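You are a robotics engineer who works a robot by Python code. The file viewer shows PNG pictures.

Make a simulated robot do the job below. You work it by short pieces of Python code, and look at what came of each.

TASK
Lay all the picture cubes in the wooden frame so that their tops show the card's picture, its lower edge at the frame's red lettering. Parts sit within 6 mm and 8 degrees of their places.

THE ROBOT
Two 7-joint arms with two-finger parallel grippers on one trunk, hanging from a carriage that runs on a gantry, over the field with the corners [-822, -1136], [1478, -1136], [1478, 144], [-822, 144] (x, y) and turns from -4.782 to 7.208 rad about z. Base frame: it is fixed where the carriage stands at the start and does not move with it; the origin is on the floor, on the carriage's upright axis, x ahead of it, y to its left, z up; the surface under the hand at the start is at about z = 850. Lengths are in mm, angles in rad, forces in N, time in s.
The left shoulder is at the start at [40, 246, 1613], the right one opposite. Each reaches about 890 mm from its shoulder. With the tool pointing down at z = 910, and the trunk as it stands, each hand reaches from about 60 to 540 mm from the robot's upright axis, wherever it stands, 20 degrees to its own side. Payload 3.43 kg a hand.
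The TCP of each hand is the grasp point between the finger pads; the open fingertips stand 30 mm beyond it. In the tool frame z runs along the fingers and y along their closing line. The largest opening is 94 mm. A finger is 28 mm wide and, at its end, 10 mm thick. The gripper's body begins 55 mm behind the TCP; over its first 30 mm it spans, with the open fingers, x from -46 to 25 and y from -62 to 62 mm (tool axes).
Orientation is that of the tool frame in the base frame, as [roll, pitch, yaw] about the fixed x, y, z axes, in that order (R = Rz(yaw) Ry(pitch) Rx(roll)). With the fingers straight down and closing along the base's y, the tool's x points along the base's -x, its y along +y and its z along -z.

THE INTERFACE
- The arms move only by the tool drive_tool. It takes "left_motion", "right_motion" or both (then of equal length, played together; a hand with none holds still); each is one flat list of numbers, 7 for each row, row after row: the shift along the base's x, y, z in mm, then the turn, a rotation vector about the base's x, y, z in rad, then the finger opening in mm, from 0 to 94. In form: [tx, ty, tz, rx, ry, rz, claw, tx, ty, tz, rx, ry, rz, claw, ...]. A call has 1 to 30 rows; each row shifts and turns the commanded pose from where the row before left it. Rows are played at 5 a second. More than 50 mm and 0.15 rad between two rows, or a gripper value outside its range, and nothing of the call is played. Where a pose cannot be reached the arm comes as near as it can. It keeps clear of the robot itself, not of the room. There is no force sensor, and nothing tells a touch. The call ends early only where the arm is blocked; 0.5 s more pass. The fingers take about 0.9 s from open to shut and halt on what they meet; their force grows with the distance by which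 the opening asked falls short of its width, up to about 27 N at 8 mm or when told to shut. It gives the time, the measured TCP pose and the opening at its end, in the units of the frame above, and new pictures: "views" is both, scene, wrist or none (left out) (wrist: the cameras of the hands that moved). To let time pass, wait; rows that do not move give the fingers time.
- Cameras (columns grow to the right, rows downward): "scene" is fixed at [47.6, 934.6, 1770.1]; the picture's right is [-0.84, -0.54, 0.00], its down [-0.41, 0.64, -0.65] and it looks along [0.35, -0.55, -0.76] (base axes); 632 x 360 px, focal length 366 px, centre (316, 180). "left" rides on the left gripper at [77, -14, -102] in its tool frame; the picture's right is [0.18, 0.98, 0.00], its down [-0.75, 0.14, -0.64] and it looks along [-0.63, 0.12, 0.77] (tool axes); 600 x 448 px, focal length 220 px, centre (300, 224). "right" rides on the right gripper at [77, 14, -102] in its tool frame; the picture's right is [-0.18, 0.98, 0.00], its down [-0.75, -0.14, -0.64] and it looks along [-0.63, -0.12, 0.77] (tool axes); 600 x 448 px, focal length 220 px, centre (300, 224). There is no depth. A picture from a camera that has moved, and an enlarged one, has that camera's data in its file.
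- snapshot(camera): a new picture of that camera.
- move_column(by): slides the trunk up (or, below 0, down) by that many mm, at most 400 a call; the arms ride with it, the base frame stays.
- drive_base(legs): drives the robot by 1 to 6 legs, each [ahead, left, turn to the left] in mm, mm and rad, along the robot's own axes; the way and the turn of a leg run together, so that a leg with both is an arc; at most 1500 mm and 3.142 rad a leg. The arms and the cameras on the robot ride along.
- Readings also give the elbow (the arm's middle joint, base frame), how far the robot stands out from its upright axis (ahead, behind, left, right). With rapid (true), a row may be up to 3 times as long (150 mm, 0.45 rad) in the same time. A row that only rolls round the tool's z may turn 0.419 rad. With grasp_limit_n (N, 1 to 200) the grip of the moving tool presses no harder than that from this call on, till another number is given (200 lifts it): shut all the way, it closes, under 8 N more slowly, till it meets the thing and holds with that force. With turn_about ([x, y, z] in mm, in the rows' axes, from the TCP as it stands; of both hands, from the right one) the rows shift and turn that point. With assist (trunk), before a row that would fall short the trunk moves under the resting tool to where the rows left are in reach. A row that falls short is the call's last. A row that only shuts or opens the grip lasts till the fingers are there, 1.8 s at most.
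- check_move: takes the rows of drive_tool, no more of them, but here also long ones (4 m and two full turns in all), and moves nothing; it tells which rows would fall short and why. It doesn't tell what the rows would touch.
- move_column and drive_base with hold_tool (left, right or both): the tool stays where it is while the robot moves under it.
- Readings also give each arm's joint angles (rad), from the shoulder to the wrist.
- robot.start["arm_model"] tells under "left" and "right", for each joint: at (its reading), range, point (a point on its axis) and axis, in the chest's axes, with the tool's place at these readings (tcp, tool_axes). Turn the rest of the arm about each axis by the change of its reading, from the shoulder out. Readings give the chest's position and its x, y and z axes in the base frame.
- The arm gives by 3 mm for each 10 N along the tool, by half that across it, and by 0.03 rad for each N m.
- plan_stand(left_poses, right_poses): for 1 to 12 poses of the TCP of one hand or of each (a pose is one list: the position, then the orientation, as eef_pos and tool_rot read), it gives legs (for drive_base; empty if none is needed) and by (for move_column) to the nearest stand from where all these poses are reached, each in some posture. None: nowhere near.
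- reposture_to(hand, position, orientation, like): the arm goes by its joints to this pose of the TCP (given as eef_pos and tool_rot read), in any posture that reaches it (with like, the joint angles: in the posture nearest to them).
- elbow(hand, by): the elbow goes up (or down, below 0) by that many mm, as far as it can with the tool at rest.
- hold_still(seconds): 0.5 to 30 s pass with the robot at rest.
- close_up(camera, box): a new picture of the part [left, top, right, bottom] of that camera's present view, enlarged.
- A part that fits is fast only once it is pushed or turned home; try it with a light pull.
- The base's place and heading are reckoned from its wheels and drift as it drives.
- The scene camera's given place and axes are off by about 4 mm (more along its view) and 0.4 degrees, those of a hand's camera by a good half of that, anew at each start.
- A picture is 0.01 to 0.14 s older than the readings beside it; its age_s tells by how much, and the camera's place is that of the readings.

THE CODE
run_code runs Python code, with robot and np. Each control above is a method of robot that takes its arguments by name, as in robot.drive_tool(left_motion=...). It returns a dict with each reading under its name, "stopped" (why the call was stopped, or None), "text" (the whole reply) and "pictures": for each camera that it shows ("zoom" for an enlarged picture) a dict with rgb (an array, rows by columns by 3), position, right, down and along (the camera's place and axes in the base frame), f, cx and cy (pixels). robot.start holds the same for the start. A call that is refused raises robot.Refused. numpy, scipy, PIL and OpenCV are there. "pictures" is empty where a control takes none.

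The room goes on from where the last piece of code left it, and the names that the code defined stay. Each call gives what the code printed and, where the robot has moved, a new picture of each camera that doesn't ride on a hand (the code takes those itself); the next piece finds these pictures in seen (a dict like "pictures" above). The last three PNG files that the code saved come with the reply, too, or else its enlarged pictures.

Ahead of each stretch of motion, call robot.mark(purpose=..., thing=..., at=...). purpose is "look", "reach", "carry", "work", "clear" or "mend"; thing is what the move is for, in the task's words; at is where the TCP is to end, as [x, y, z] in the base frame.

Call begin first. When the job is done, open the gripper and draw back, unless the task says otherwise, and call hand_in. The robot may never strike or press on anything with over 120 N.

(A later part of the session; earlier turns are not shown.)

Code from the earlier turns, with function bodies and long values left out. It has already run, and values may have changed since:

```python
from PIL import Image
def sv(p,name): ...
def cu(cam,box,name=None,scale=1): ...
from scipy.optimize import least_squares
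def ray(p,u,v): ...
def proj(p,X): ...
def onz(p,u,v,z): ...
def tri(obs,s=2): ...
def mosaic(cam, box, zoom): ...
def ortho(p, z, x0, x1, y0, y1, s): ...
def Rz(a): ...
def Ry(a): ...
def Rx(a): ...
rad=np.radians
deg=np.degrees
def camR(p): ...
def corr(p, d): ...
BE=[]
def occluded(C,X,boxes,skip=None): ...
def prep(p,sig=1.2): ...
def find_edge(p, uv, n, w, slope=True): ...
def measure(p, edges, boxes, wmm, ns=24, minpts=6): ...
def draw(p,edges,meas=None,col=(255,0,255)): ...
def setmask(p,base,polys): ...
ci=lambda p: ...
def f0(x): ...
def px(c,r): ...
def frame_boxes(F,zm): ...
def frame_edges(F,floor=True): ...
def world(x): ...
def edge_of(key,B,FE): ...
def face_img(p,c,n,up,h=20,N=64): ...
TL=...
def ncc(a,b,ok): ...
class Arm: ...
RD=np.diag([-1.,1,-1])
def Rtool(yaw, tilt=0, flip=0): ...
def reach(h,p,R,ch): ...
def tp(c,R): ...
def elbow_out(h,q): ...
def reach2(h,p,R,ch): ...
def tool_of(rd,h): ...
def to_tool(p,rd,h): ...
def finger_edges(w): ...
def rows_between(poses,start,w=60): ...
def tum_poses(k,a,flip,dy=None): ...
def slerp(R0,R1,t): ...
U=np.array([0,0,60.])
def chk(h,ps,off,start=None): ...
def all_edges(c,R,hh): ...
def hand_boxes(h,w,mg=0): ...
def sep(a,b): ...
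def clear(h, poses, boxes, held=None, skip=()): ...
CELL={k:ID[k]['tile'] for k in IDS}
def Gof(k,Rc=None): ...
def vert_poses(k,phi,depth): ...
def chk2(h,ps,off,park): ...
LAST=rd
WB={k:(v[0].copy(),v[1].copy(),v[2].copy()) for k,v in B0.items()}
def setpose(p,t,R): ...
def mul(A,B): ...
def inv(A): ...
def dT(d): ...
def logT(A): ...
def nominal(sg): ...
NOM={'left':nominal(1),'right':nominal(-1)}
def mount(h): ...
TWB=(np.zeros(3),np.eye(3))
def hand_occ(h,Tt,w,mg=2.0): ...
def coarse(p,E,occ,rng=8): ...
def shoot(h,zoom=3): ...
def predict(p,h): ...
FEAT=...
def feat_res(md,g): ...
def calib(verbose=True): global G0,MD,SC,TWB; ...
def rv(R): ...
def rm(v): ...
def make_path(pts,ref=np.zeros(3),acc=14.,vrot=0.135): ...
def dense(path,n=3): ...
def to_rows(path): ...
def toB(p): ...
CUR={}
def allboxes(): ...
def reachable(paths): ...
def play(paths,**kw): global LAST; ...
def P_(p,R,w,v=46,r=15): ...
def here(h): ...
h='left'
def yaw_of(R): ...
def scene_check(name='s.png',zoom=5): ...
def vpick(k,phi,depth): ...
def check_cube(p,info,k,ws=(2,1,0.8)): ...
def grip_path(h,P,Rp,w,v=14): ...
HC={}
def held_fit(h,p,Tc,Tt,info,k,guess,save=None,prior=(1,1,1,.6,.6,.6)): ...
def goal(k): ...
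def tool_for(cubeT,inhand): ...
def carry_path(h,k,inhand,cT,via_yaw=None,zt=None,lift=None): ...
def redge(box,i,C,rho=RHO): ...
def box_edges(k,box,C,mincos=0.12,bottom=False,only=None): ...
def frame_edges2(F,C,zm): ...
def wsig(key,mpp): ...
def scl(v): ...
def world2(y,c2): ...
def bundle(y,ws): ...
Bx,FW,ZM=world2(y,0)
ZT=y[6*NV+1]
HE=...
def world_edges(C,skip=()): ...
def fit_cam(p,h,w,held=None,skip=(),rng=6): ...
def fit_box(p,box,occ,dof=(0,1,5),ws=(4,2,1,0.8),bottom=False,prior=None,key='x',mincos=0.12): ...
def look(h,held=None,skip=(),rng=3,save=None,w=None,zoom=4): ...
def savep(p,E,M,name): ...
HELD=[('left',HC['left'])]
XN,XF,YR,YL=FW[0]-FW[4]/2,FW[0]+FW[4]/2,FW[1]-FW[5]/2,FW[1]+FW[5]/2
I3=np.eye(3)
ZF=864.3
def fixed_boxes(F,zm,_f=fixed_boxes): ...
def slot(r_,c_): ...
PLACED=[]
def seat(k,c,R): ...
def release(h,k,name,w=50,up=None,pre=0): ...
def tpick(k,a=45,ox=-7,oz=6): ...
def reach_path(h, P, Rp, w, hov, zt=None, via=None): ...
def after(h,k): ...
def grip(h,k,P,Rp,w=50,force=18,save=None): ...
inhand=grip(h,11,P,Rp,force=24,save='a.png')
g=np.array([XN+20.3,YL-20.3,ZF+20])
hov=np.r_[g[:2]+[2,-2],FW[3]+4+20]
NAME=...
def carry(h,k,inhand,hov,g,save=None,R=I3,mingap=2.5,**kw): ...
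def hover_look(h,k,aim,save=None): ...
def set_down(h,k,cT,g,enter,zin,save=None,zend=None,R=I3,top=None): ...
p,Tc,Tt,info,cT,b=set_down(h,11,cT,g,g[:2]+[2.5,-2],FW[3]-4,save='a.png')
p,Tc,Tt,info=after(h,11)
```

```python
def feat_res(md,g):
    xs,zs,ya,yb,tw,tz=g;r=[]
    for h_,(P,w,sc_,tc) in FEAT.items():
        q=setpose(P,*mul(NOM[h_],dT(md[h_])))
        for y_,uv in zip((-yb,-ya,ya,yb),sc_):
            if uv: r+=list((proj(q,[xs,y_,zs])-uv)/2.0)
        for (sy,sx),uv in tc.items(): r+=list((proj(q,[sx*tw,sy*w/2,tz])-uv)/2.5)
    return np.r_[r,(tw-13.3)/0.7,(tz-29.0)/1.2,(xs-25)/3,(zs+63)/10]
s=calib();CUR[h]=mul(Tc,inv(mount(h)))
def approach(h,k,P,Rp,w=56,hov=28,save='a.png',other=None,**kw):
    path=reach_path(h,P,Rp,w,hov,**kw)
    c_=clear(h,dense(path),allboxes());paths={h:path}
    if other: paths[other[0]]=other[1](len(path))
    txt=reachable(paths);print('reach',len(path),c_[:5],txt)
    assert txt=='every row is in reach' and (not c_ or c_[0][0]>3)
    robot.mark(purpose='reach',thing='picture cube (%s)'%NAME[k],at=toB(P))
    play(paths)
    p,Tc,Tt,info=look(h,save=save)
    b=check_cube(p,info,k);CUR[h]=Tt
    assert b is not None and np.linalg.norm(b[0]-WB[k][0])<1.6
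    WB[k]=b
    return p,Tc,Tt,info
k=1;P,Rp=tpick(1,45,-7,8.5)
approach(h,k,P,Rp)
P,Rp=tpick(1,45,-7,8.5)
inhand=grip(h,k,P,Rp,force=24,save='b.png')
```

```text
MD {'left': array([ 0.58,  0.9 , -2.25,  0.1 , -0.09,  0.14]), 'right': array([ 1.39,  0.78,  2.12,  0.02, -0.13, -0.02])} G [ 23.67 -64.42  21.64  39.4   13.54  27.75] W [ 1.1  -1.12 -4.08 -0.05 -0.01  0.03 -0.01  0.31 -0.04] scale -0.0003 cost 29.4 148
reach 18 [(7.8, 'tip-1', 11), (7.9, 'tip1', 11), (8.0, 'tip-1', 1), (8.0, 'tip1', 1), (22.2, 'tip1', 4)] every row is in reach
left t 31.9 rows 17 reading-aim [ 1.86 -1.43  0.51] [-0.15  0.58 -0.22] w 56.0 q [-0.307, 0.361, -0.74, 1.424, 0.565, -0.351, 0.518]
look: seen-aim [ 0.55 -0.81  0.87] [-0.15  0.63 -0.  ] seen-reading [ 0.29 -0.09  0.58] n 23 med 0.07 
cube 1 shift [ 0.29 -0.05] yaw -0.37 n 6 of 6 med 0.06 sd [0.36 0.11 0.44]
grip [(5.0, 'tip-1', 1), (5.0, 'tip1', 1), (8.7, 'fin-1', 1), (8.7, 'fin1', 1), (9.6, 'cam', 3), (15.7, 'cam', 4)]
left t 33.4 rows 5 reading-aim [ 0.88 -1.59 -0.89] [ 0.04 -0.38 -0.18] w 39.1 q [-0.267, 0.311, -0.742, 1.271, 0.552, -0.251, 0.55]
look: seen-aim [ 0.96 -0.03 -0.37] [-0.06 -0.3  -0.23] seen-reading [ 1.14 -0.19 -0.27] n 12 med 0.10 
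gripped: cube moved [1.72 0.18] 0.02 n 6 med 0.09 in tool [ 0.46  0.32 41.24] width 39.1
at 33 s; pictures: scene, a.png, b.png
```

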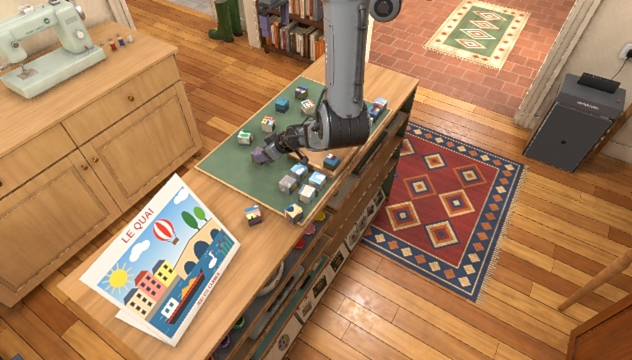

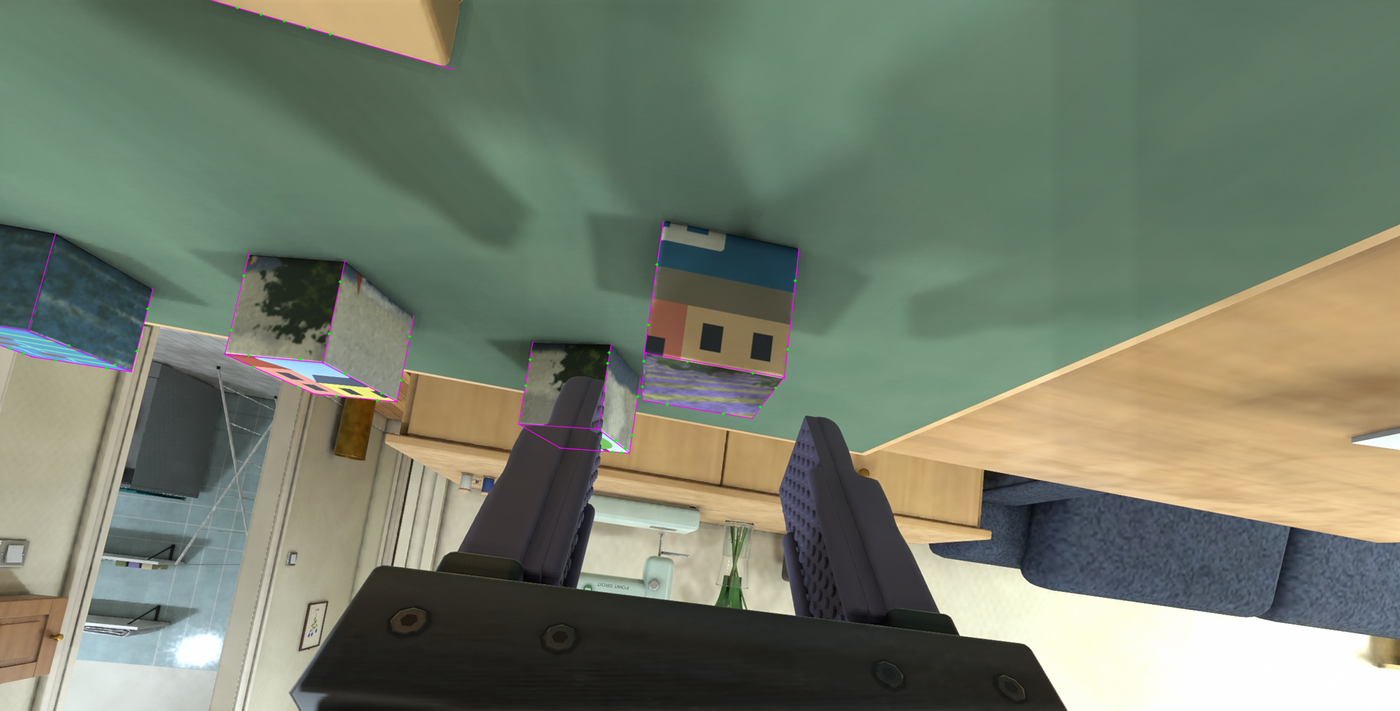

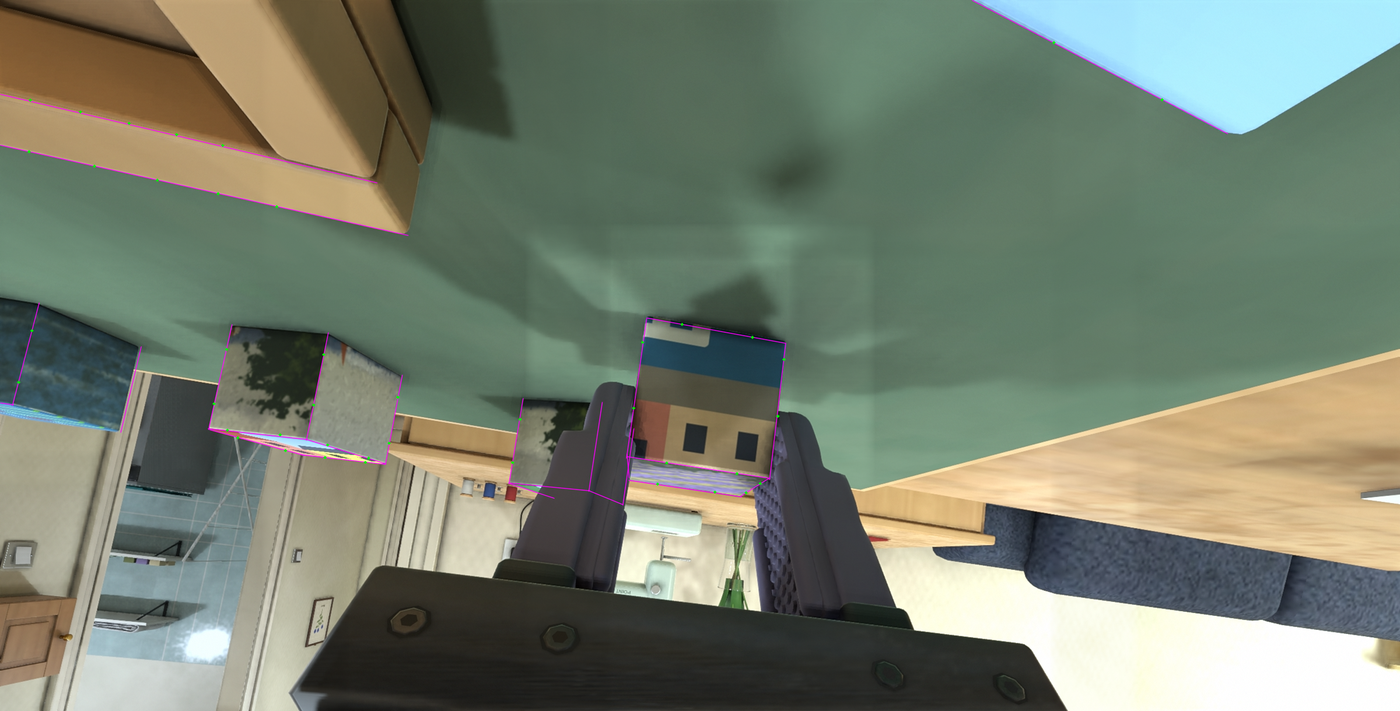

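```python
g=np.array([WB[11][0][0]+39.8,YL-20.0,ZF+20]);hov=np.r_[g[:2]+[7,-2.5],FW[3]+5+20]
p,Tc,Tt,info,cT,b=carry(h,1,inhand,hov,g,save='a.png')
```

```text
carry 20 [(5.0, 'held', 'fL'), (6.8, 'held', 11), (8.5, 'cam', 3), (16.6, 'cam', 4), (17.1, 'held', 'floor'), (18.3, 'tip-1', 'mat')] every row is in reach
left t 37.9 rows 19 reading-aim [-1.38 -1.19 -0.85] [ 0.26  0.09 -0.01] w 39.1 q [-0.075, -0.162, -0.127, 1.075, -0.166, -1.799, 0.368]
look: seen-aim [-1.45 -0.78  0.05] [0.44 0.08 0.04] seen-reading [-1.08  0.13  0.5 ] n 42 med 0.12 {np.str_('17'): 0.51}
held: moved [ 0.09 -0.26  1.44] [-0.12  0.51 -0.08] n 5 med 0.05 in tool [ 1.41  0.07 40.16]
cube - aim [-1.49 -0.58  0.09] [0.44 0.08 0.04] | refit [-1.4  -0.84  1.53] [ 0.32  0.59 -0.04]
at 38 s; pictures: scene, a.png
```

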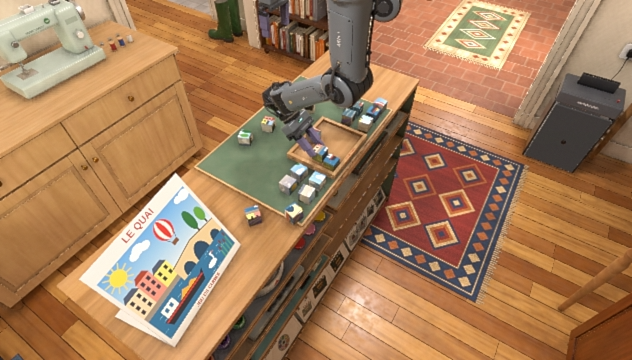

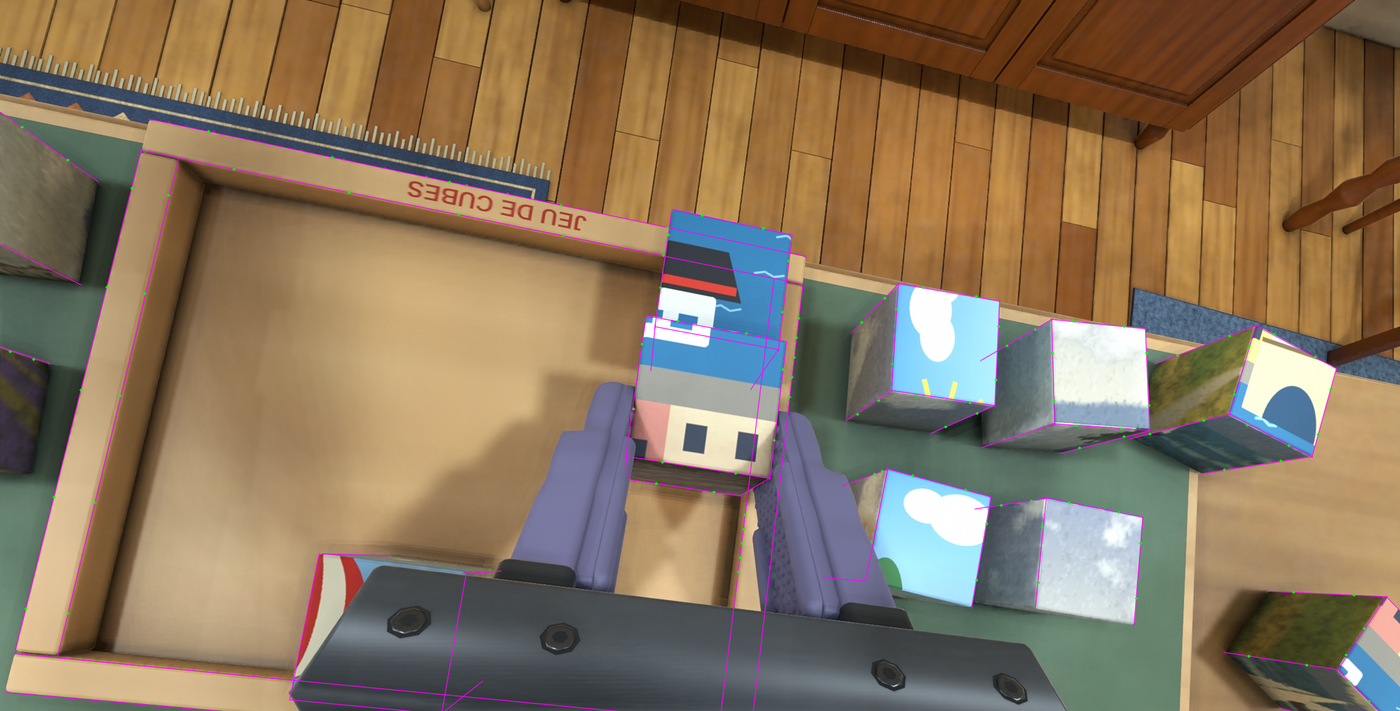

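```python
def adopt(h,Tc,cT,b):
    cT=(b[0],cT[1]);HC[h]=mul(inv(Tc),cT);return cT
HELD.pop()
cT=adopt(h,Tc,cT,b)
p,Tc,Tt,info,cT,b=set_down(h,1,cT,g,g[:2]+[2.0,-2.0],FW[3]-4,save='a.png')
```

```text
down 6 [(-0.2, 'held', 11), (0.0, 'held', 'fL'), (-0.0, 'held', 'floor'), (9.6, 'tip1', 'fL'), (9.9, 'held', 'mat'), (14.6, 'body', 2), (16.3, 'tip1', 'floor')]
left t 39.2 rows 5 reading-aim [ 1.01 -0.45 -0.66] [-0.24 -0.42 -0.1 ] w 39.1 q [-0.056, -0.154, -0.12, 1.002, -0.168, -1.735, 0.354]
look: seen-aim [0.38 0.29 0.59] [-0.12 -0.27  0.07] seen-reading [ 0.82 -0.05 -1.3 ] n 39 med 0.10 
held: moved [-0.1   0.11  0.23] [ 0.3   0.93 -0.15] n 6 med 0.06 in tool [ 1.65  0.17 40.06]
cube - aim [0.51 0.19 0.46] [-0.12 -0.27  0.07] | refit [0.41 0.3  0.69] [ 0.18  0.66 -0.08]
at 39 s; pictures: scene, a.png
```

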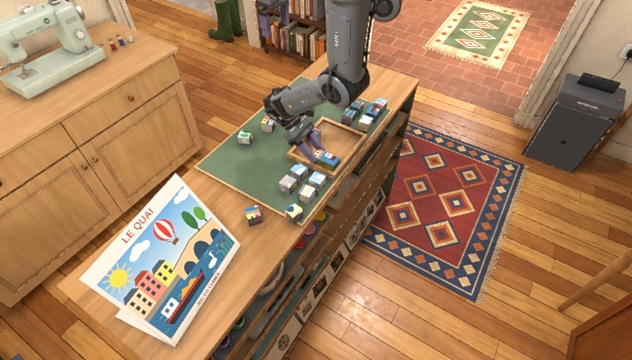

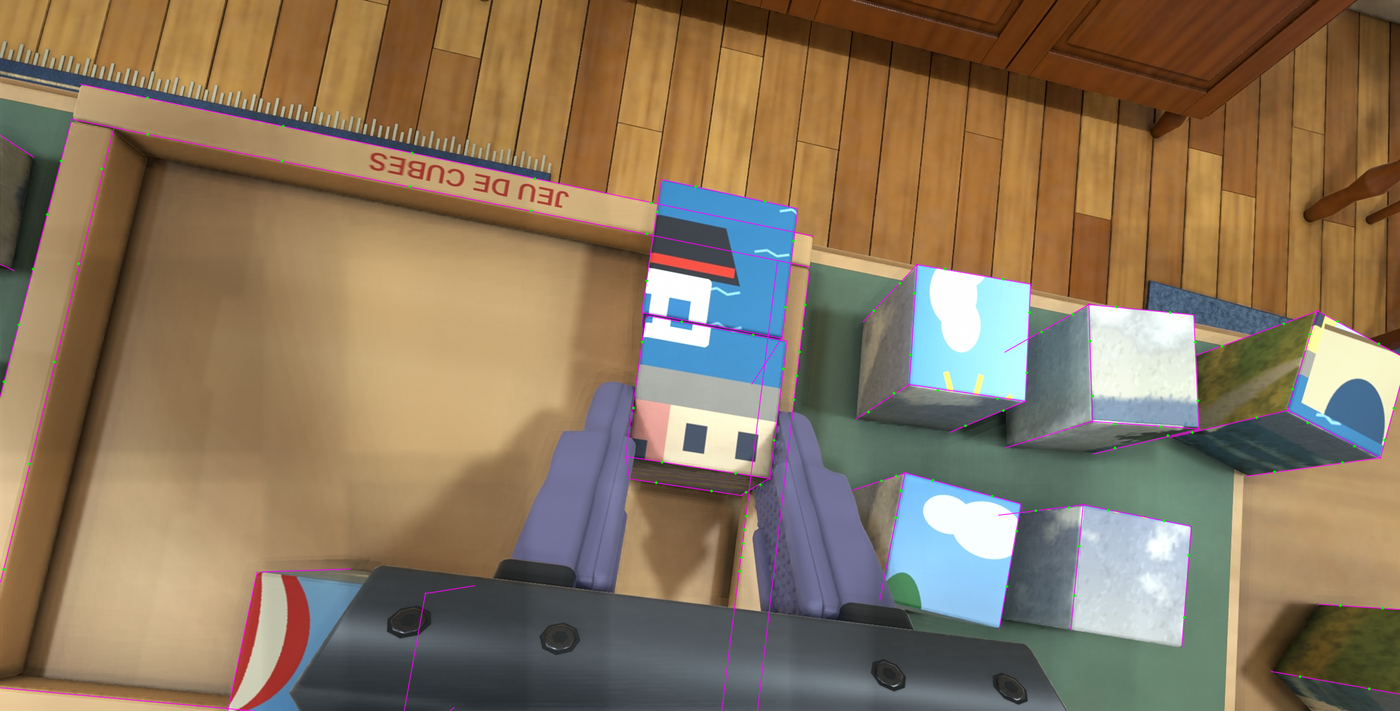

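```python
def free_edges(k,E):
    # leave out edges of a laid cube that border on another laid cube
    if k not in PLACED: return E
    occ_={CELL[j] for j in PLACED};r_,c_=CELL[k];out=[]
    for e in E:
        ns=[n for n in BE[e[0][1]][2:] if abs(n[2])<0.5]
        if any((r_-int(n[0]),c_-int(n[1])) in occ_ for n in ns): continue
        out.append(e)
    return out
_be=box_edges
def world_edges(C,skip=()):
    E=frame_edges2(FW,C,ZM)
    for k,b in WB.items():
        if k not in skip: E+=free_edges(k,box_edges(k,b,C))
    return E
def fit_box(p,box,occ,dof=(0,1,5),ws=(4,2,1,0.8),bottom=False,prior=None,key='x',mincos=0.12):
    c,R,hh=box;c0,R0=c,R;dof=list(dof);prep(p)
    ed=lambda: free_edges(key,box_edges(key,(c,R,hh),p['position'],bottom=bottom,mincos=mincos))
    for wm in ws:
        E=ed();M=measure(p,E,occ,wm);ED={e[0]:e[1:3] for e in E}
        if len(M)<1: return None,dict(n=len(M),M=M,E=E)
        L=(np.vstack([ED[m[0]][0]+m[1][:,None]*(ED[m[0]][1]-ED[m[0]][0]) for m in M])-c)@R;UV=np.vstack([m[2] for m in M]);N=np.vstack([np.tile(m[3]*m[4],(len(m[1]),1)) for m in M])
        def ap(x):
            d=np.zeros(6);d[dof]=x;return c+d[:3],rm(rad(d[3:]))@R
        def f(x):
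            c_,R_=ap(x);r=((proj(p,c_+L@R_.T)-UV)*N).sum(1)/0.12
            return np.r_[r,(np.r_[c_-c0,deg(rv(R_@R0.T))]/(prior if prior is not None else np.full(6,10.)))[dof]]
        s=least_squares(f,np.zeros(len(dof)),loss='cauchy' if wm<1.5 else 'soft_l1');c,R=ap(s.x)
    return (c,R,hh),dict(n=len(M),M=M,E=ed(),med=float(np.median(np.abs(s.fun[:-len(dof)])))*0.12,sd=np.sqrt(np.diag(np.linalg.inv(s.jac.T@s.jac))))
def check_cube(p,info,k,ws=(2,1,0.8),quiet=False):
    occ={j:v for j,v in info['occ'].items() if j!=k};pl=k in PLACED
    b,i2=fit_box(p,WB[k],occ,ws=(1.3,0.8,0.7) if pl else ws,key=k,prior=np.full(6,0.6) if pl else None)
    if b is None:
        if not quiet: print('cube',k,'NOT SEEN')
        return None
    d=b[0]-WB[k][0];dy=deg(rv(b[1]@WB[k][1].T))[2]
    print('cube',k,'shift',d[:2],'yaw %.2f'%dy,'n',i2['n'],'of',len(i2['E']),'med %.2f'%i2['med'],'sd',i2['sd'])
    return b if i2['n']>=(1 if pl else 4) and i2['med']<0.2 else None
seat(1,b[0],cT[1])
release(h,1,NAME[1])
after(h,1)
k=5;P,Rp=tpick(5,45,-7,8.5)
approach(h,k,P,Rp,w=50,hov=28)
```

```text
release [(4.7, 'tip1', 'fL'), (4.8, 'tip1', 1), (5.0, 'tip-1', 1)]
left t 41.1 rows 5 reading-aim [ 0.33  1.99 -1.24] [-0.11 -0.16 -0.17] w 50.2 q [-0.131, -0.161, -0.119, 1.187, -0.175, -1.848, 0.356]
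look: seen-aim [-0.22  1.5  -0.43] [ 0.01 -0.14  0.01] seen-reading [-0.68  0.11 -0.2 ] n 42 med 0.10 {np.str_('17'): 0.6}
cube 1 shift [ 0.34 -0.26] yaw 0.46 n 5 of 5 med 0.13 sd [0.12 0.11 0.47]
placed 1 (2, 0) [483.69 207.08] yaw 0.52 off grid [-0.46  0.56] walls far 83.3 near 41.3 left -0.0 right 165.5
reach 18 [(6.6, 'tip1', 5), (6.6, 'tip-1', 3), (6.6, 'tip-1', 5), (9.4, 'tip1', 1), (9.7, 'tip-1', 1)] every row is in reach
left t 44.9 rows 17 reading-aim [ 0.6  -2.3   0.25] [ 0.11  0.35 -0.22] w 50.2 q [-0.71, 0.431, -0.539, 1.538, 0.482, -0.035, 0.422]
look: seen-aim [ 1.95 -1.97  0.17] [ 0.    0.4  -0.02] seen-reading [ 2.11 -0.65 -1.37] n 74 med 0.14 {np.str_('12'): 0.35}
cube 5 shift [ 0.74 -0.04] yaw 0.25 n 6 of 6 med 0.10 sd [0.28 0.08 0.31]
at 45 s; pictures: scene, a.png
```

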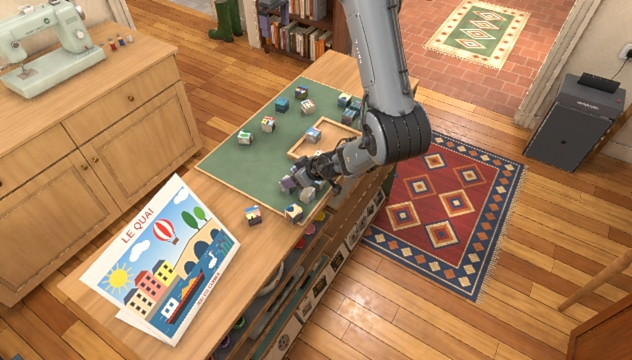

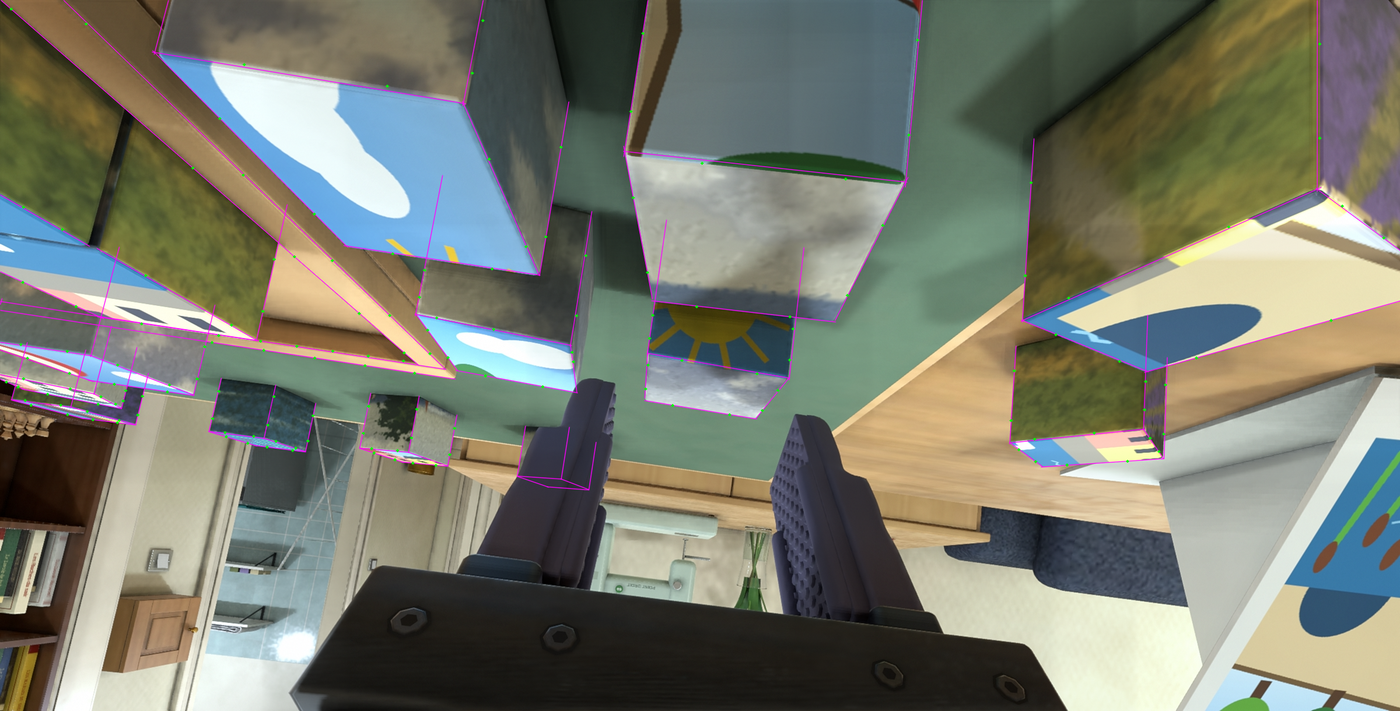

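```python
def grip(h,k,P,Rp,w=50,force=18,save=None):
    path=grip_path(h,P,Rp,w)
    c_=clear(h,dense(path[:-1]),allboxes());print('grip',c_[:6])
    assert c_==[] or c_[0][0]>1.5
    play({h:path},grasp_limit_n=force)
    p,Tc,Tt,info=look(h,skip=(k,),rng=2)
    occ={j:v for j,v in info['occ'].items() if j!=k};occ.update(hand_occ(h,Tt,LAST[h+'_width']+1.5,0.3))
    b,i2=fit_box(p,WB[k],occ,ws=(2,1,0.8),bottom=True,prior=np.array([1,1,1,1,1,1.5]))
    if b is None: b=WB[k];i2['med']=9
    HC[h]=mul(inv(Tc),b[:2]);ih=mul(inv(Tt),b[:2])
    print('gripped: cube moved',(b[0]-WB[k][0])[:2],'%.2f'%deg(rv(b[1]@WB[k][1].T))[2],'n',i2['n'],'med %.2f'%i2['med'],'in tool',ih[0],'width',LAST[h+'_width'])
    if save: savep(p,info['E']+i2['E'],info['M']+i2['M'],save)
    if i2['n']>=5 and i2['med']<0.12 and Tt[1][2,2]<-0.95: HELD.append((h,HC[h]))
    CUR[h]=Tt;WB[k]=b
    assert 36.5<LAST[h+'_width']<41
    return ih
P,Rp=tpick(5,45,-7,8.5)
inhand=grip(h,5,P,Rp,w=48,force=24,save='b.png')
g=np.array([XF-20.1,YL-20.2,ZF+20]);hov=np.r_[g[:2]+[-3,-2.5],FW[3]+5+20]
p,Tc,Tt,info,cT,b=carry(h,5,inhand,hov,g,save='a.png')
def tile_check(p,k,c,R):
    im,ok=face_img(p,c,R[:,2],R[:,0]);t_=TL[CELL[k]]
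    print('tile match by quarter turns',[round(ncc(np.rot90(im,q).copy(),t_,np.ones((64,64),bool)),2) for q in range(4)])
tile_check(p,5,*b)
```

```text
grip [(3.3, 'tip1', 5), (3.8, 'tip-1', 3), (4.0, 'tip-1', 5), (5.8, 'fin-1', 6), (7.3, 'fin-1', 4), (8.7, 'fin-1', 5)]
left t 46.9 rows 5 reading-aim [-1.43  0.74 -0.66] [ 0.3  -0.11 -0.15] w 39.1 q [-0.654, 0.382, -0.541, 1.395, 0.473, 0.042, 0.442]
look: seen-aim [-0.61  0.8  -0.22] [ 0.24 -0.12  0.04] seen-reading [ 0.96  0.15 -1.27] n 42 med 0.10 
gripped: cube moved [0.2  0.71] 0.06 n 3 med 0.04 in tool [ 0.41 -0.21 41.38] width 39.1
carry 20 [(5.0, 'held', 'fF'), (5.0, 'held', 'fL'), (5.4, 'fin-1', 6), (7.0, 'fin1', 6), (13.2, 'tip-1', 6), (14.6, 'tip1', 6)] every row is in reach
left t 51.5 rows 19 reading-aim [-0.03  0.75 -0.78] [-0.34 -0.15  0.17] w 39.1 q [0.182, -0.171, -0.066, 0.78, -0.218, -1.756, 0.389]
look: seen-aim [-0.26  1.31  0.21] [-0.19 -0.19  0.21] seen-reading [-0.27  0.19  0.29] n 58 med 0.14 {np.str_('18'): 0.35, np.str_('14'): 0.32}
held: moved [-0.08  0.13 -0.16] [-0.75  0.22  0.11] n 6 med 0.06 in tool [ 0.35 -0.08 41.55]
cube - aim [-0.16  1.11  0.11] [-0.19 -0.19  0.21] | refit [-0.24  1.24 -0.05] [-0.94  0.03  0.32]
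tile match by quarter turns [0.93, 0.43, 0.26, 0.39]
at 51 s; pictures: scene, b.png, a.png
```

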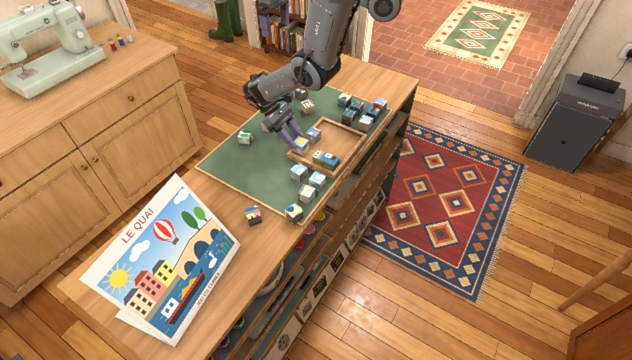

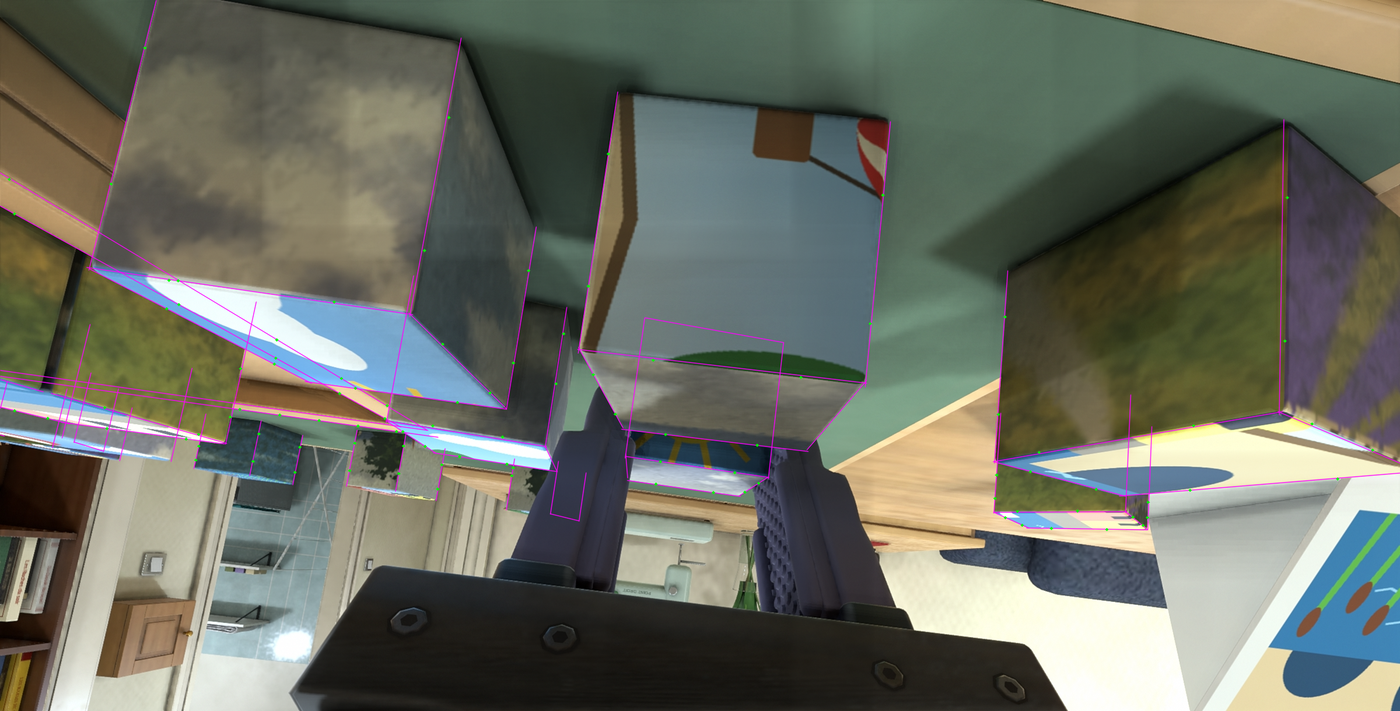

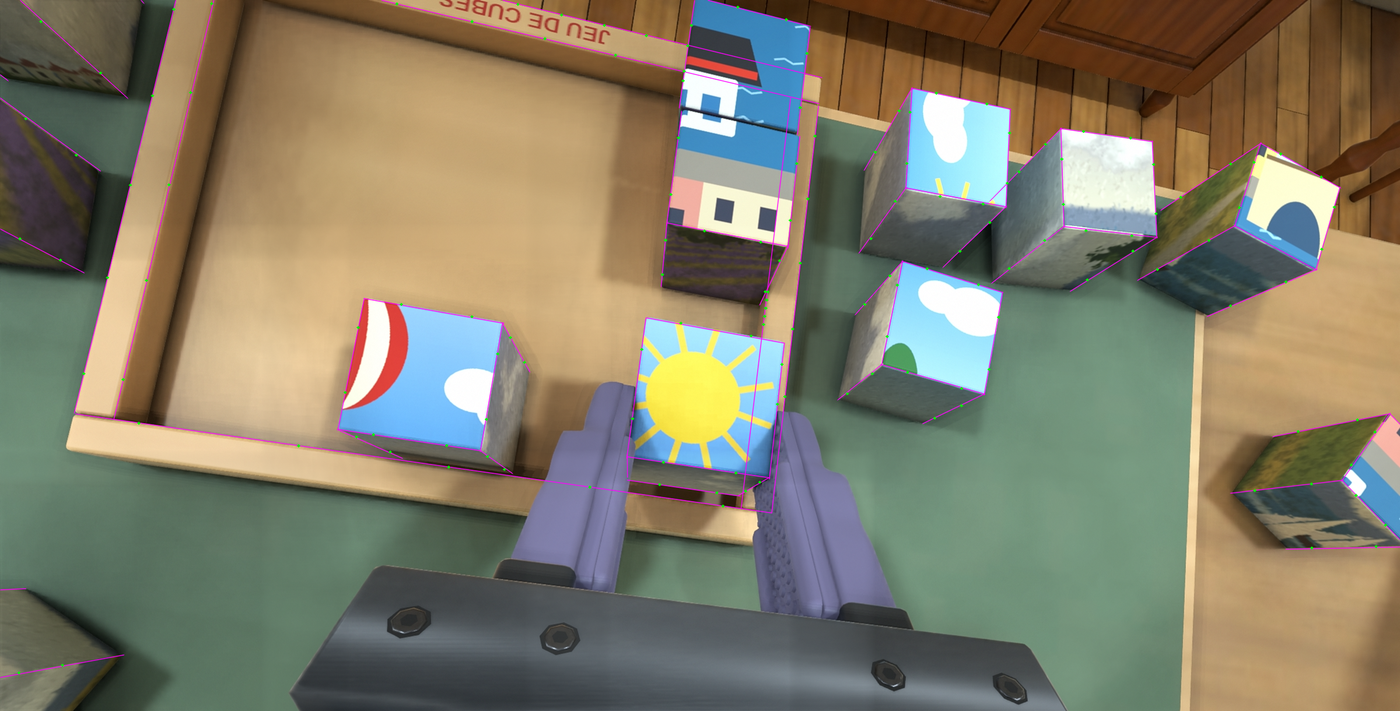

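```python
cT=adopt(h,Tc,cT,b)
p,Tc,Tt,info,cT,b=set_down(h,5,cT,g,g[:2]+[-2.0,-1.8],FW[3]-4,save='a.png')
assert abs(b[0][2]-g[2])<1.5
seat(5,b[0],cT[1])
release(h,5,NAME[5])
p,Tc,Tt,info=after(h,5)
for j in(1,11,2): 
    bb=check_cube(p,info,j)
    if bb is not None: seat(j,*bb[:2])
s=calib();CUR[h]=mul(Tc,inv(mount(h)))
```

```text
down 6 [(-0.0, 'held', 'floor'), (0.1, 'held', 'fF'), (0.2, 'held', 'fL'), (6.0, 'tip-1', 'fF'), (6.0, 'tip1', 'fF'), (9.7, 'tip1', 'fL'), (9.9, 'held', 'mat')]
left t 52.7 rows 5 reading-aim [-0.41 -0.23 -0.69] [ 0.12  0.08 -0.06] w 39.1 q [0.271, -0.168, -0.077, 0.593, -0.19, -1.66, 0.375]
look: seen-aim [-0.27 -0.49 -0.  ] [0.23 0.08 0.18] seen-reading [ 0.26 -1.33  0.13] n 53 med 0.12 {np.str_('17'): 0.48}
held: moved [-0.95  0.16 -0.54] [-0.12  2.4  -0.13] n 4 med 0.01 in tool [ 0.64  0.08 42.61]
cube - aim [-0.31 -0.46  0.04] [0.23 0.08 0.18] | refit [-1.26 -0.3  -0.5 ] [0.11 2.47 0.04]
release [(4.8, 'tip1', 5), (5.1, 'tip-1', 5), (5.9, 'tip-1', 'fF')]
left t 54.5 rows 5 reading-aim [ 0.26 -0.32 -0.12] [-0.11  0.   -0.24] w 49.8 q [0.155, -0.176, -0.063, 0.862, -0.222, -1.819, 0.396]
look: seen-aim [-0.16 -0.15 -0.32] [-0.02 -0.04 -0.01] seen-reading [-0.47 -0.54  0.05] n 63 med 0.14 
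cube 5 shift [ 1.08 -0.57] yaw -0.09 n 6 of 6 med 0.05 sd [0.11 0.07 0.3 ]
placed 5 (0, 0) [566.75 205.98] yaw 0.09 off grid [ 0.4  -0.55] walls far 0.3 near 124.4 left 1.1 right 164.4
cube 1 shift [0.25 0.01] yaw -0.04 n 5 of 5 med 0.09 sd [0.1  0.1  0.33]
cube 11 shift [-0.16  0.09] yaw -0.43 n 3 of 3 med 0.04 sd [0.11 0.08 0.35]
cube 2 shift [-0.21 -0.08] yaw -0.18 n 6 of 7 med 0.09 sd [0.12 0.08 0.39]
MD {'left': array([ 0.57,  0.48, -1.98,  0.13, -0.07,  0.12]), 'right': array([ 1.36,  0.39,  2.42,  0.05, -0.12, -0.04])} G [ 23.78 -63.89  21.65  39.43  13.59  28.45] W [ 2.24 -0.87 -4.25 -0.04 -0.06  0.02 -0.06  0.37 -0.05] scale -0.0005 cost 51.1 208
at 55 s; pictures: scene, a.png
```

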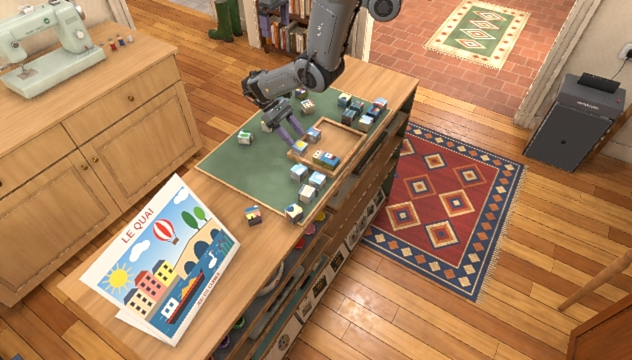

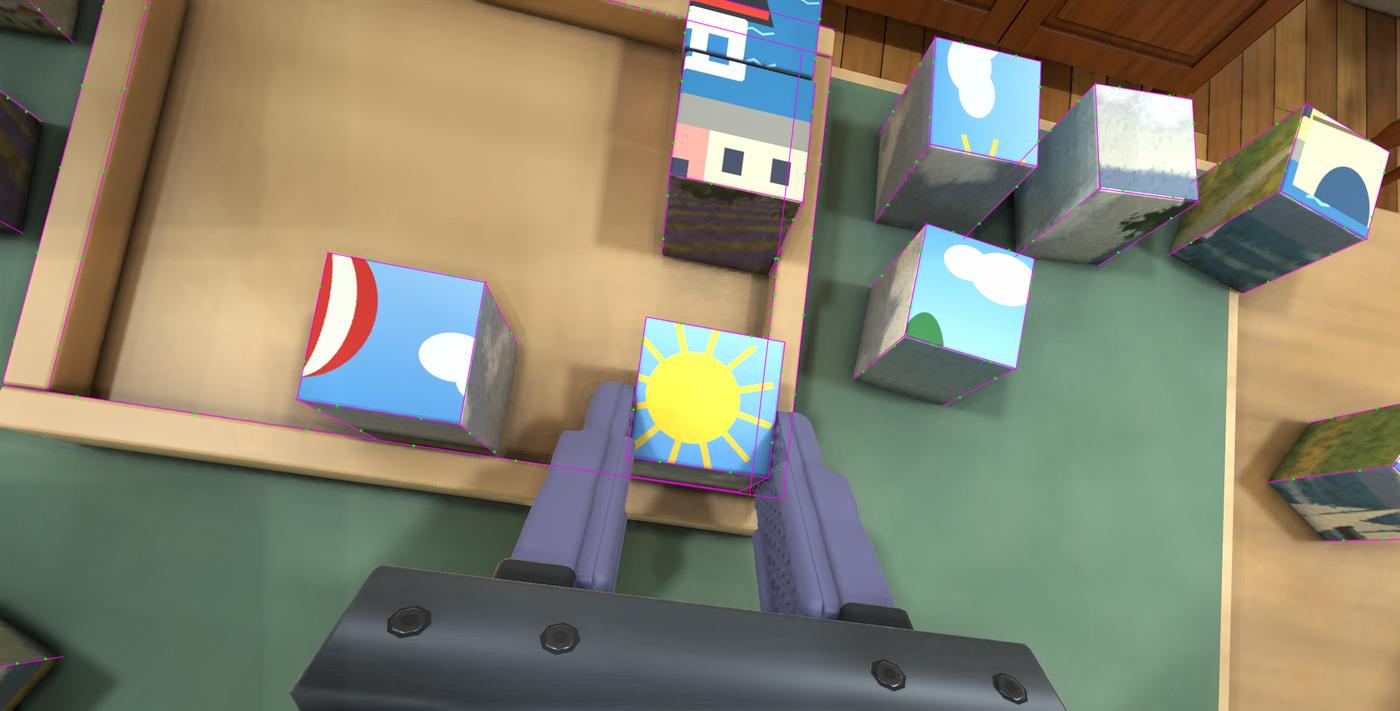

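```python
def stretch(path,n):
    out=[]
    for s_ in np.linspace(0,len(path)-1,n):
        i=min(int(s_),len(path)-2);a=s_-i;A,Bq=path[i],path[i+1]
        out.append((A[0]*(1-a)+Bq[0]*a,slerp(A[1],Bq[1],a),A[2]*(1-a)+Bq[2]*a))
    return out
def hyaw(R): return deg(np.arctan2(-R[1,0],-R[0,0])) if abs(R[2,2])>0.95 else deg(np.arctan2(-R[0,1],R[1,1]))
def turn_via(h,P,Rp,dyaw,z):
    # half-way point for a turn of dyaw degrees about the vertical
    t0=CUR[h][0]+CUR[h][1]@[0,0,30];t1=P+Rp@[0,0,30]
    return [(np.r_[(t0[:2]+t1[:2])/2,z],Rz(rad(dyaw/2))@slerp(CUR[h][1],Rz(-rad(dyaw))@Rp,0.5))]
CUR['right']=mul(TWB,mul([e for e in HE if e[0]=='right' and e[4]==1][-1][1],inv(NOM['right'])))
PL,RL=vpick(7,0,16);pl=reach_path('left',PL,RL,56,28,via=turn_via('left',PL,RL,164,ZF+40+30))
PR,RR=vpick(14,0,16);pr=reach_path('right',PR,RR,56,28,zt=ZT+50)
n=max(len(pl),len(pr));pr=stretch(pr,n-6);pr=[pr[0]]*6+pr
print(len(pl),clear('left',dense(pl),allboxes())[:4],clear('right',dense(pr),allboxes())[:4],reachable({'left':pl,'right':pr}))
# later poses of the right arm
def chkW(h,ps):
    return robot.check_move(**{h+'_motion':sum(to_rows([CUR[h]+(56,)]+[(p_,R_,56) for p_,R_ in ps]),[])})['text'][:160]
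for phi in(90,-90):
    P,Rp=vpick(10,phi,16);Q=slot(1,1)+[0,0,34]
    y0_=phi+yaw_of(WB[10][1]);y0_=(y0_+180)%360-180
    print(phi,y0_,chkW('right',[(PR+U,RR),(slot(1,0)+[0,0,34]+U,RD),(P+U,Rtool(y0_/2)),(P+U,Rp),(P,Rp),(P+U,Rp),((P+Q)/2+U,Rtool((y0_+phi)/2)),(Q+U,Rtool(phi)),(Q,Rtool(phi))]))
Image.fromarray(seen['scene']['rgb']).save('a.png')
```

```text
28 [(9.8, 'tip-1', 5), (10.0, 'tip1', 5), (12.0, 'tip-1', 7), (12.0, 'tip1', 7)] [(12.0, 'tip-1', 14), (12.0, 'tip1', 14)] left hand would fall short: row 8, 9, 10, 11, 12, 13, 20, 21, 22, 23, 24, 25, 26, 27 (row 8: the arm would meet the robot's body; short by 11.0 mm and 0.122 rad; another posture of the arm reaches the last pose; with assist the robot looks for a place from which the rows are in reach)
90 -73.56580359648734 right hand would fall short: row 2, 3, 4, 5, 6, 7, 8 (row 2: the arm would meet the other arm; short by 30.0 mm and 0.052 rad; another posture of the arm reache
-90 106.43419640351266 right hand would fall short: row 2, 3, 4, 5, 6, 7, 8, 9 (row 2: the arm would meet the other arm; short by 30.0 mm and 0.052 rad; another posture of the arm rea
at 55 s; pictures: scene, a.png
```

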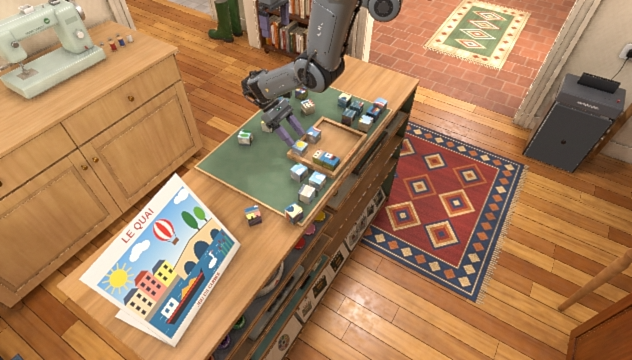

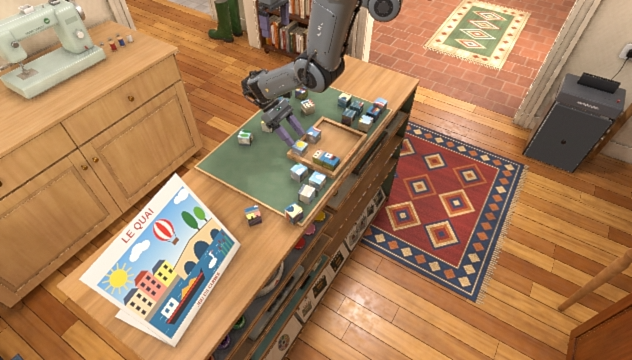

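```python
def seq(h,items):
    # items: (pos, yaw) of an upright hand; long turns are split
    ps=[];last=None
    for p_,yw in items:
        if last is not None and abs(yw-last[1])>100: ps.append(((p_+last[0])/2,Rtool((yw+last[1])/2)))
        ps.append((np.array(p_,float),Rtool(yw)));last=(np.array(p_,float),yw)
    return ps
def chkB(pl_,pr_):
    n=max(len(pl_),len(pr_));kw={}
    for h_,ps in(('left',pl_),('right',pr_)):
        if ps:
            ps=ps+[ps[-1]]*(n-len(ps));kw[h_+'_motion']=sum(to_rows([CUR[h_]+(56,)]+[(p_,R_,56) for p_,R_ in ps]),[])
    return robot.check_move(**kw)['text'][:200]
def top(k,dz=34): return WB[k][0]+[0,0,dz]
def sl(k,dz=34): return slot(*CELL[k])+[0,0,dz]
WAIT=np.array([570,420,985.])
L=seq('left',[(WAIT,30),(top(3,90),84),(top(3),84),(top(3,100),84),(sl(3,90),-90),(sl(3),-90),(sl(3,90),-90),(top(7,90),-16),(top(7),-16),(top(7,100),-16),(sl(7,90),-180),(sl(7),-180),(sl(7,90),-180),(top(9,90),-156),(top(9),-156),(sl(9,90),0),(sl(9),0)])
print(len(L),chkB(L,seq('right',[(np.array([600,-200,1000.]),0)])))
for a0,a1 in((-73.5,90),(106.5,-90)):
    Rr=seq('right',[(top(14,90),-29),(top(14),-29),(sl(14,90),0),(sl(14),0),(sl(14,90),0),(top(10,90),a0),(top(10),a0),(top(10,90),a0),(sl(10,90),a1),(sl(10),a1),(sl(10,90),a1)])
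    print(len(Rr),chkB(seq('left',[(WAIT,30)]),Rr))
```

```text
20 every row is in reach
12 right hand would fall short: row 6, 7 (row 6: the arm would meet the robot's body; short by 106.0 mm and 0.628 rad; another posture of the arm reaches the last pose; with assist the robot looks for a 
13 right hand would fall short: row 8, 12 (row 8: the arm would meet the robot's body; short by 17.0 mm and 0.0 rad; another posture of the arm reaches the last pose; with assist the robot looks for a pl
at 55 s; pictures: scene
```

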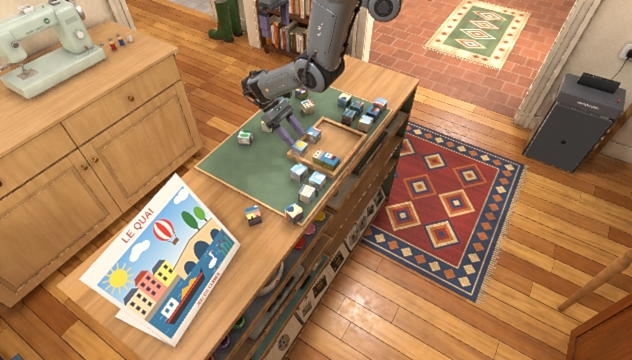

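```python
RW=np.array([520,-230,985.])
for a0,a1 in((-73.5,90),(106.5,-90),(-253.5,-90)):
    L=seq('left',[(np.array([600,150,990.]),-10),(top(14,90),-29),(top(14),-29),(sl(14,90),0),(sl(14),0),(sl(14,90),0),(top(10,90),a0),(top(10),a0),(top(10,90),a0),(sl(10,90),a1),(sl(10),a1),(sl(10,90),a1),(top(18,90),-86),(top(18),-86),(top(18,90),-86),(sl(18,90),0),(sl(18),0),(top(7,90),-16),(top(7),-16),(sl(7,90),-180),(sl(7),-180)])
    print(len(L),chkB(L,seq('right',[(RW,0)])))
Image.fromarray(seen['scene']['rgb'][:8,:8]).save('a.png')
```

```text
24 left hand would fall short: row 3, 15 (row 3: the arm would meet the robot's body; short by 44.0 mm and 0.0 rad; another posture of the arm reaches the last pose; with assist the robot looks for a pla
24 left hand would fall short: row 3, 16 (row 3: the arm would meet the robot's body; short by 44.0 mm and 0.0 rad; another posture of the arm reaches the last pose; with assist the robot looks for a pla
24 left hand would fall short: row 3, 16 (row 3: the arm would meet the robot's body; short by 44.0 mm and 0.0 rad; another posture of the arm reaches the last pose; with assist the robot looks for a pla
at 55 s; pictures: scene, a.png
```

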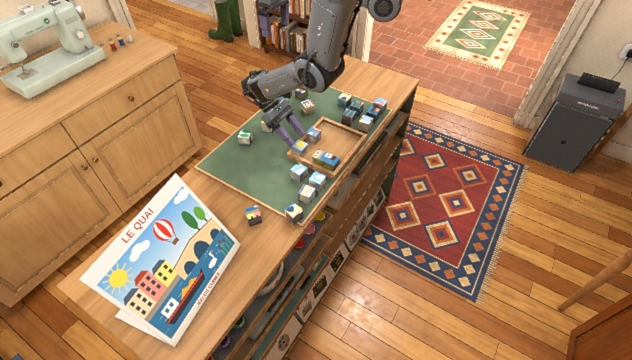

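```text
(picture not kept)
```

```python
def up_(ps,dz): return [(p_+[0,0,dz],R_) for p_,R_ in ps]
for dz in(50,80,110):
  for a0,a1 in((-73.5,90),(106.5,-90)):
    L=seq('left',[(np.array([600,190,970.]),-5),(top(14,80),-29),(top(14),-29),(sl(14,80),0),(sl(14),0),(sl(14,80),0),(top(10,80),a0),(top(10),a0),(top(10,80),a0),(sl(10,80),a1),(sl(10),a1),(sl(10,80),a1),(top(18,80),-86),(top(18,40),-86),(top(18,80),-86),(sl(18,80),0),(sl(18),0),(top(7,80),-16),(top(7),-16),(sl(7,80),-180),(sl(7),-180)])
    print(dz,a0,len(L),chkB(up_(L,dz),up_(seq('right',[(RW,0)]),dz)))
```

```text
50 -73.5 24 every row is in reach
50 106.5 24 every row is in reach
80 -73.5 24 left hand would fall short: row 2 (row 2: the arm would meet the robot's body; short by 7.0 mm and 0.017 rad; another posture of the arm reaches the last pose; with assist the robot looks for a place 
80 106.5 24 left hand would fall short: row 2 (row 2: the arm would meet the robot's body; short by 7.0 mm and 0.017 rad; another posture of the arm reaches the last pose; with assist the robot looks for a place 
110 -73.5 24 left hand would fall short: row 2, 3 (row 2: the arm would meet the robot's body; short by 8.0 mm and 0.017 rad; another posture of the arm reaches the last pose; with assist the robot looks for a pla
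110 106.5 24 left hand would fall short: row 2, 3 (row 2: the arm would meet the robot's body; short by 8.0 mm and 0.017 rad; another posture of the arm reaches the last pose; with assist the robot looks for a pla
at 55 s; pictures: scene
```

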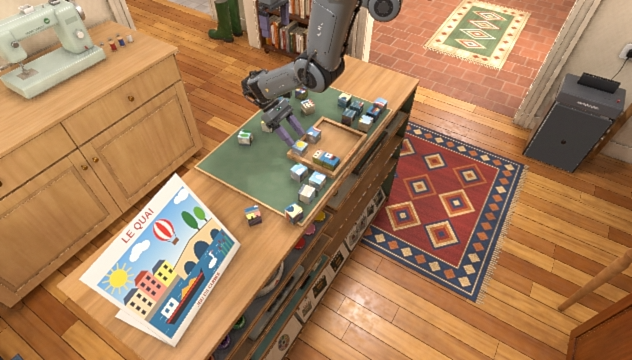

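```python
W1=np.array([735,335,965.])
Rr=seq('right',[(top(14,150),-10),(top(14,90),-29),(top(14),-29),(top(14,90),-29),(sl(14,90),0),(sl(14),0),(sl(14,90),0),(top(18,70),-86)])
print(chkB(seq('left',[(W1,-40)]),Rr))
def wait_path(h,P,R,w=56,via=None):
    return reach_path(h,P-[0,0,1],R,w,1,zt=P[2]-30+2,via=via)
ref=np.array([0,0,30.]);t0=CUR['left'][0]+CUR['left'][1]@ref
pl=make_path([here('left'),P_(t0+[6,6,18]-CUR['left'][1]@ref,CUR['left'][1],56,r=14),P_(W1,Rtool(-40),56)],ref=ref)
pr=reach_path('right',PR,RR,56,28,zt=ZT+55);n=max(len(pl),len(pr)+2);pr=[pr[0]]*2+stretch(pr,n-2);pl=stretch(pl,n)
cl,cr=clear('left',dense(pl),allboxes())[:4],clear('right',dense(pr),allboxes())[:4];txt=reachable({'left':pl,'right':pr});print(n,cl,cr,txt)
assert txt=='every row is in reach'
robot.mark(purpose='reach',thing='picture cube (%s)'%NAME[14],at=toB(PR))
play({'left':pl,'right':pr})
h='right';k=14
p,Tc,Tt,info=look(h,save='a.png',rng=5)
b=check_cube(p,info,k);CUR[h]=Tt
```

```text
every row is in reach
14 [(9.8, 'tip-1', 5), (10.0, 'tip1', 5), (27.8, 'tip-1', 2)] [(12.0, 'tip-1', 14), (12.0, 'tip1', 14)] every row is in reach
left t 57.5 rows 13 reading-aim [ 0.66 -1.55  0.33] [-0.07 -0.04 -0.06] w 55.9 q [0.047, 0.161, -0.122, 1.293, -0.586, -1.272, -0.016]
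right t 57.5 rows 13 reading-aim [ 2.17 -0.73  0.02] [ 0.04  0.02 -0.03] w 56.1 q [-0.075, -0.037, -0.382, 1.306, 0.194, -1.246, 0.695]
look: seen-aim [ 1.7  -0.03  0.75] [-0.03  0.08 -0.12] seen-reading [0.13 0.59 0.52] n 31 med 0.13 
cube 14 shift [-0.18  0.03] yaw -0.60 n 6 of 6 med 0.04 sd [0.08 0.07 0.28]
at 58 s; pictures: scene, a.png
```

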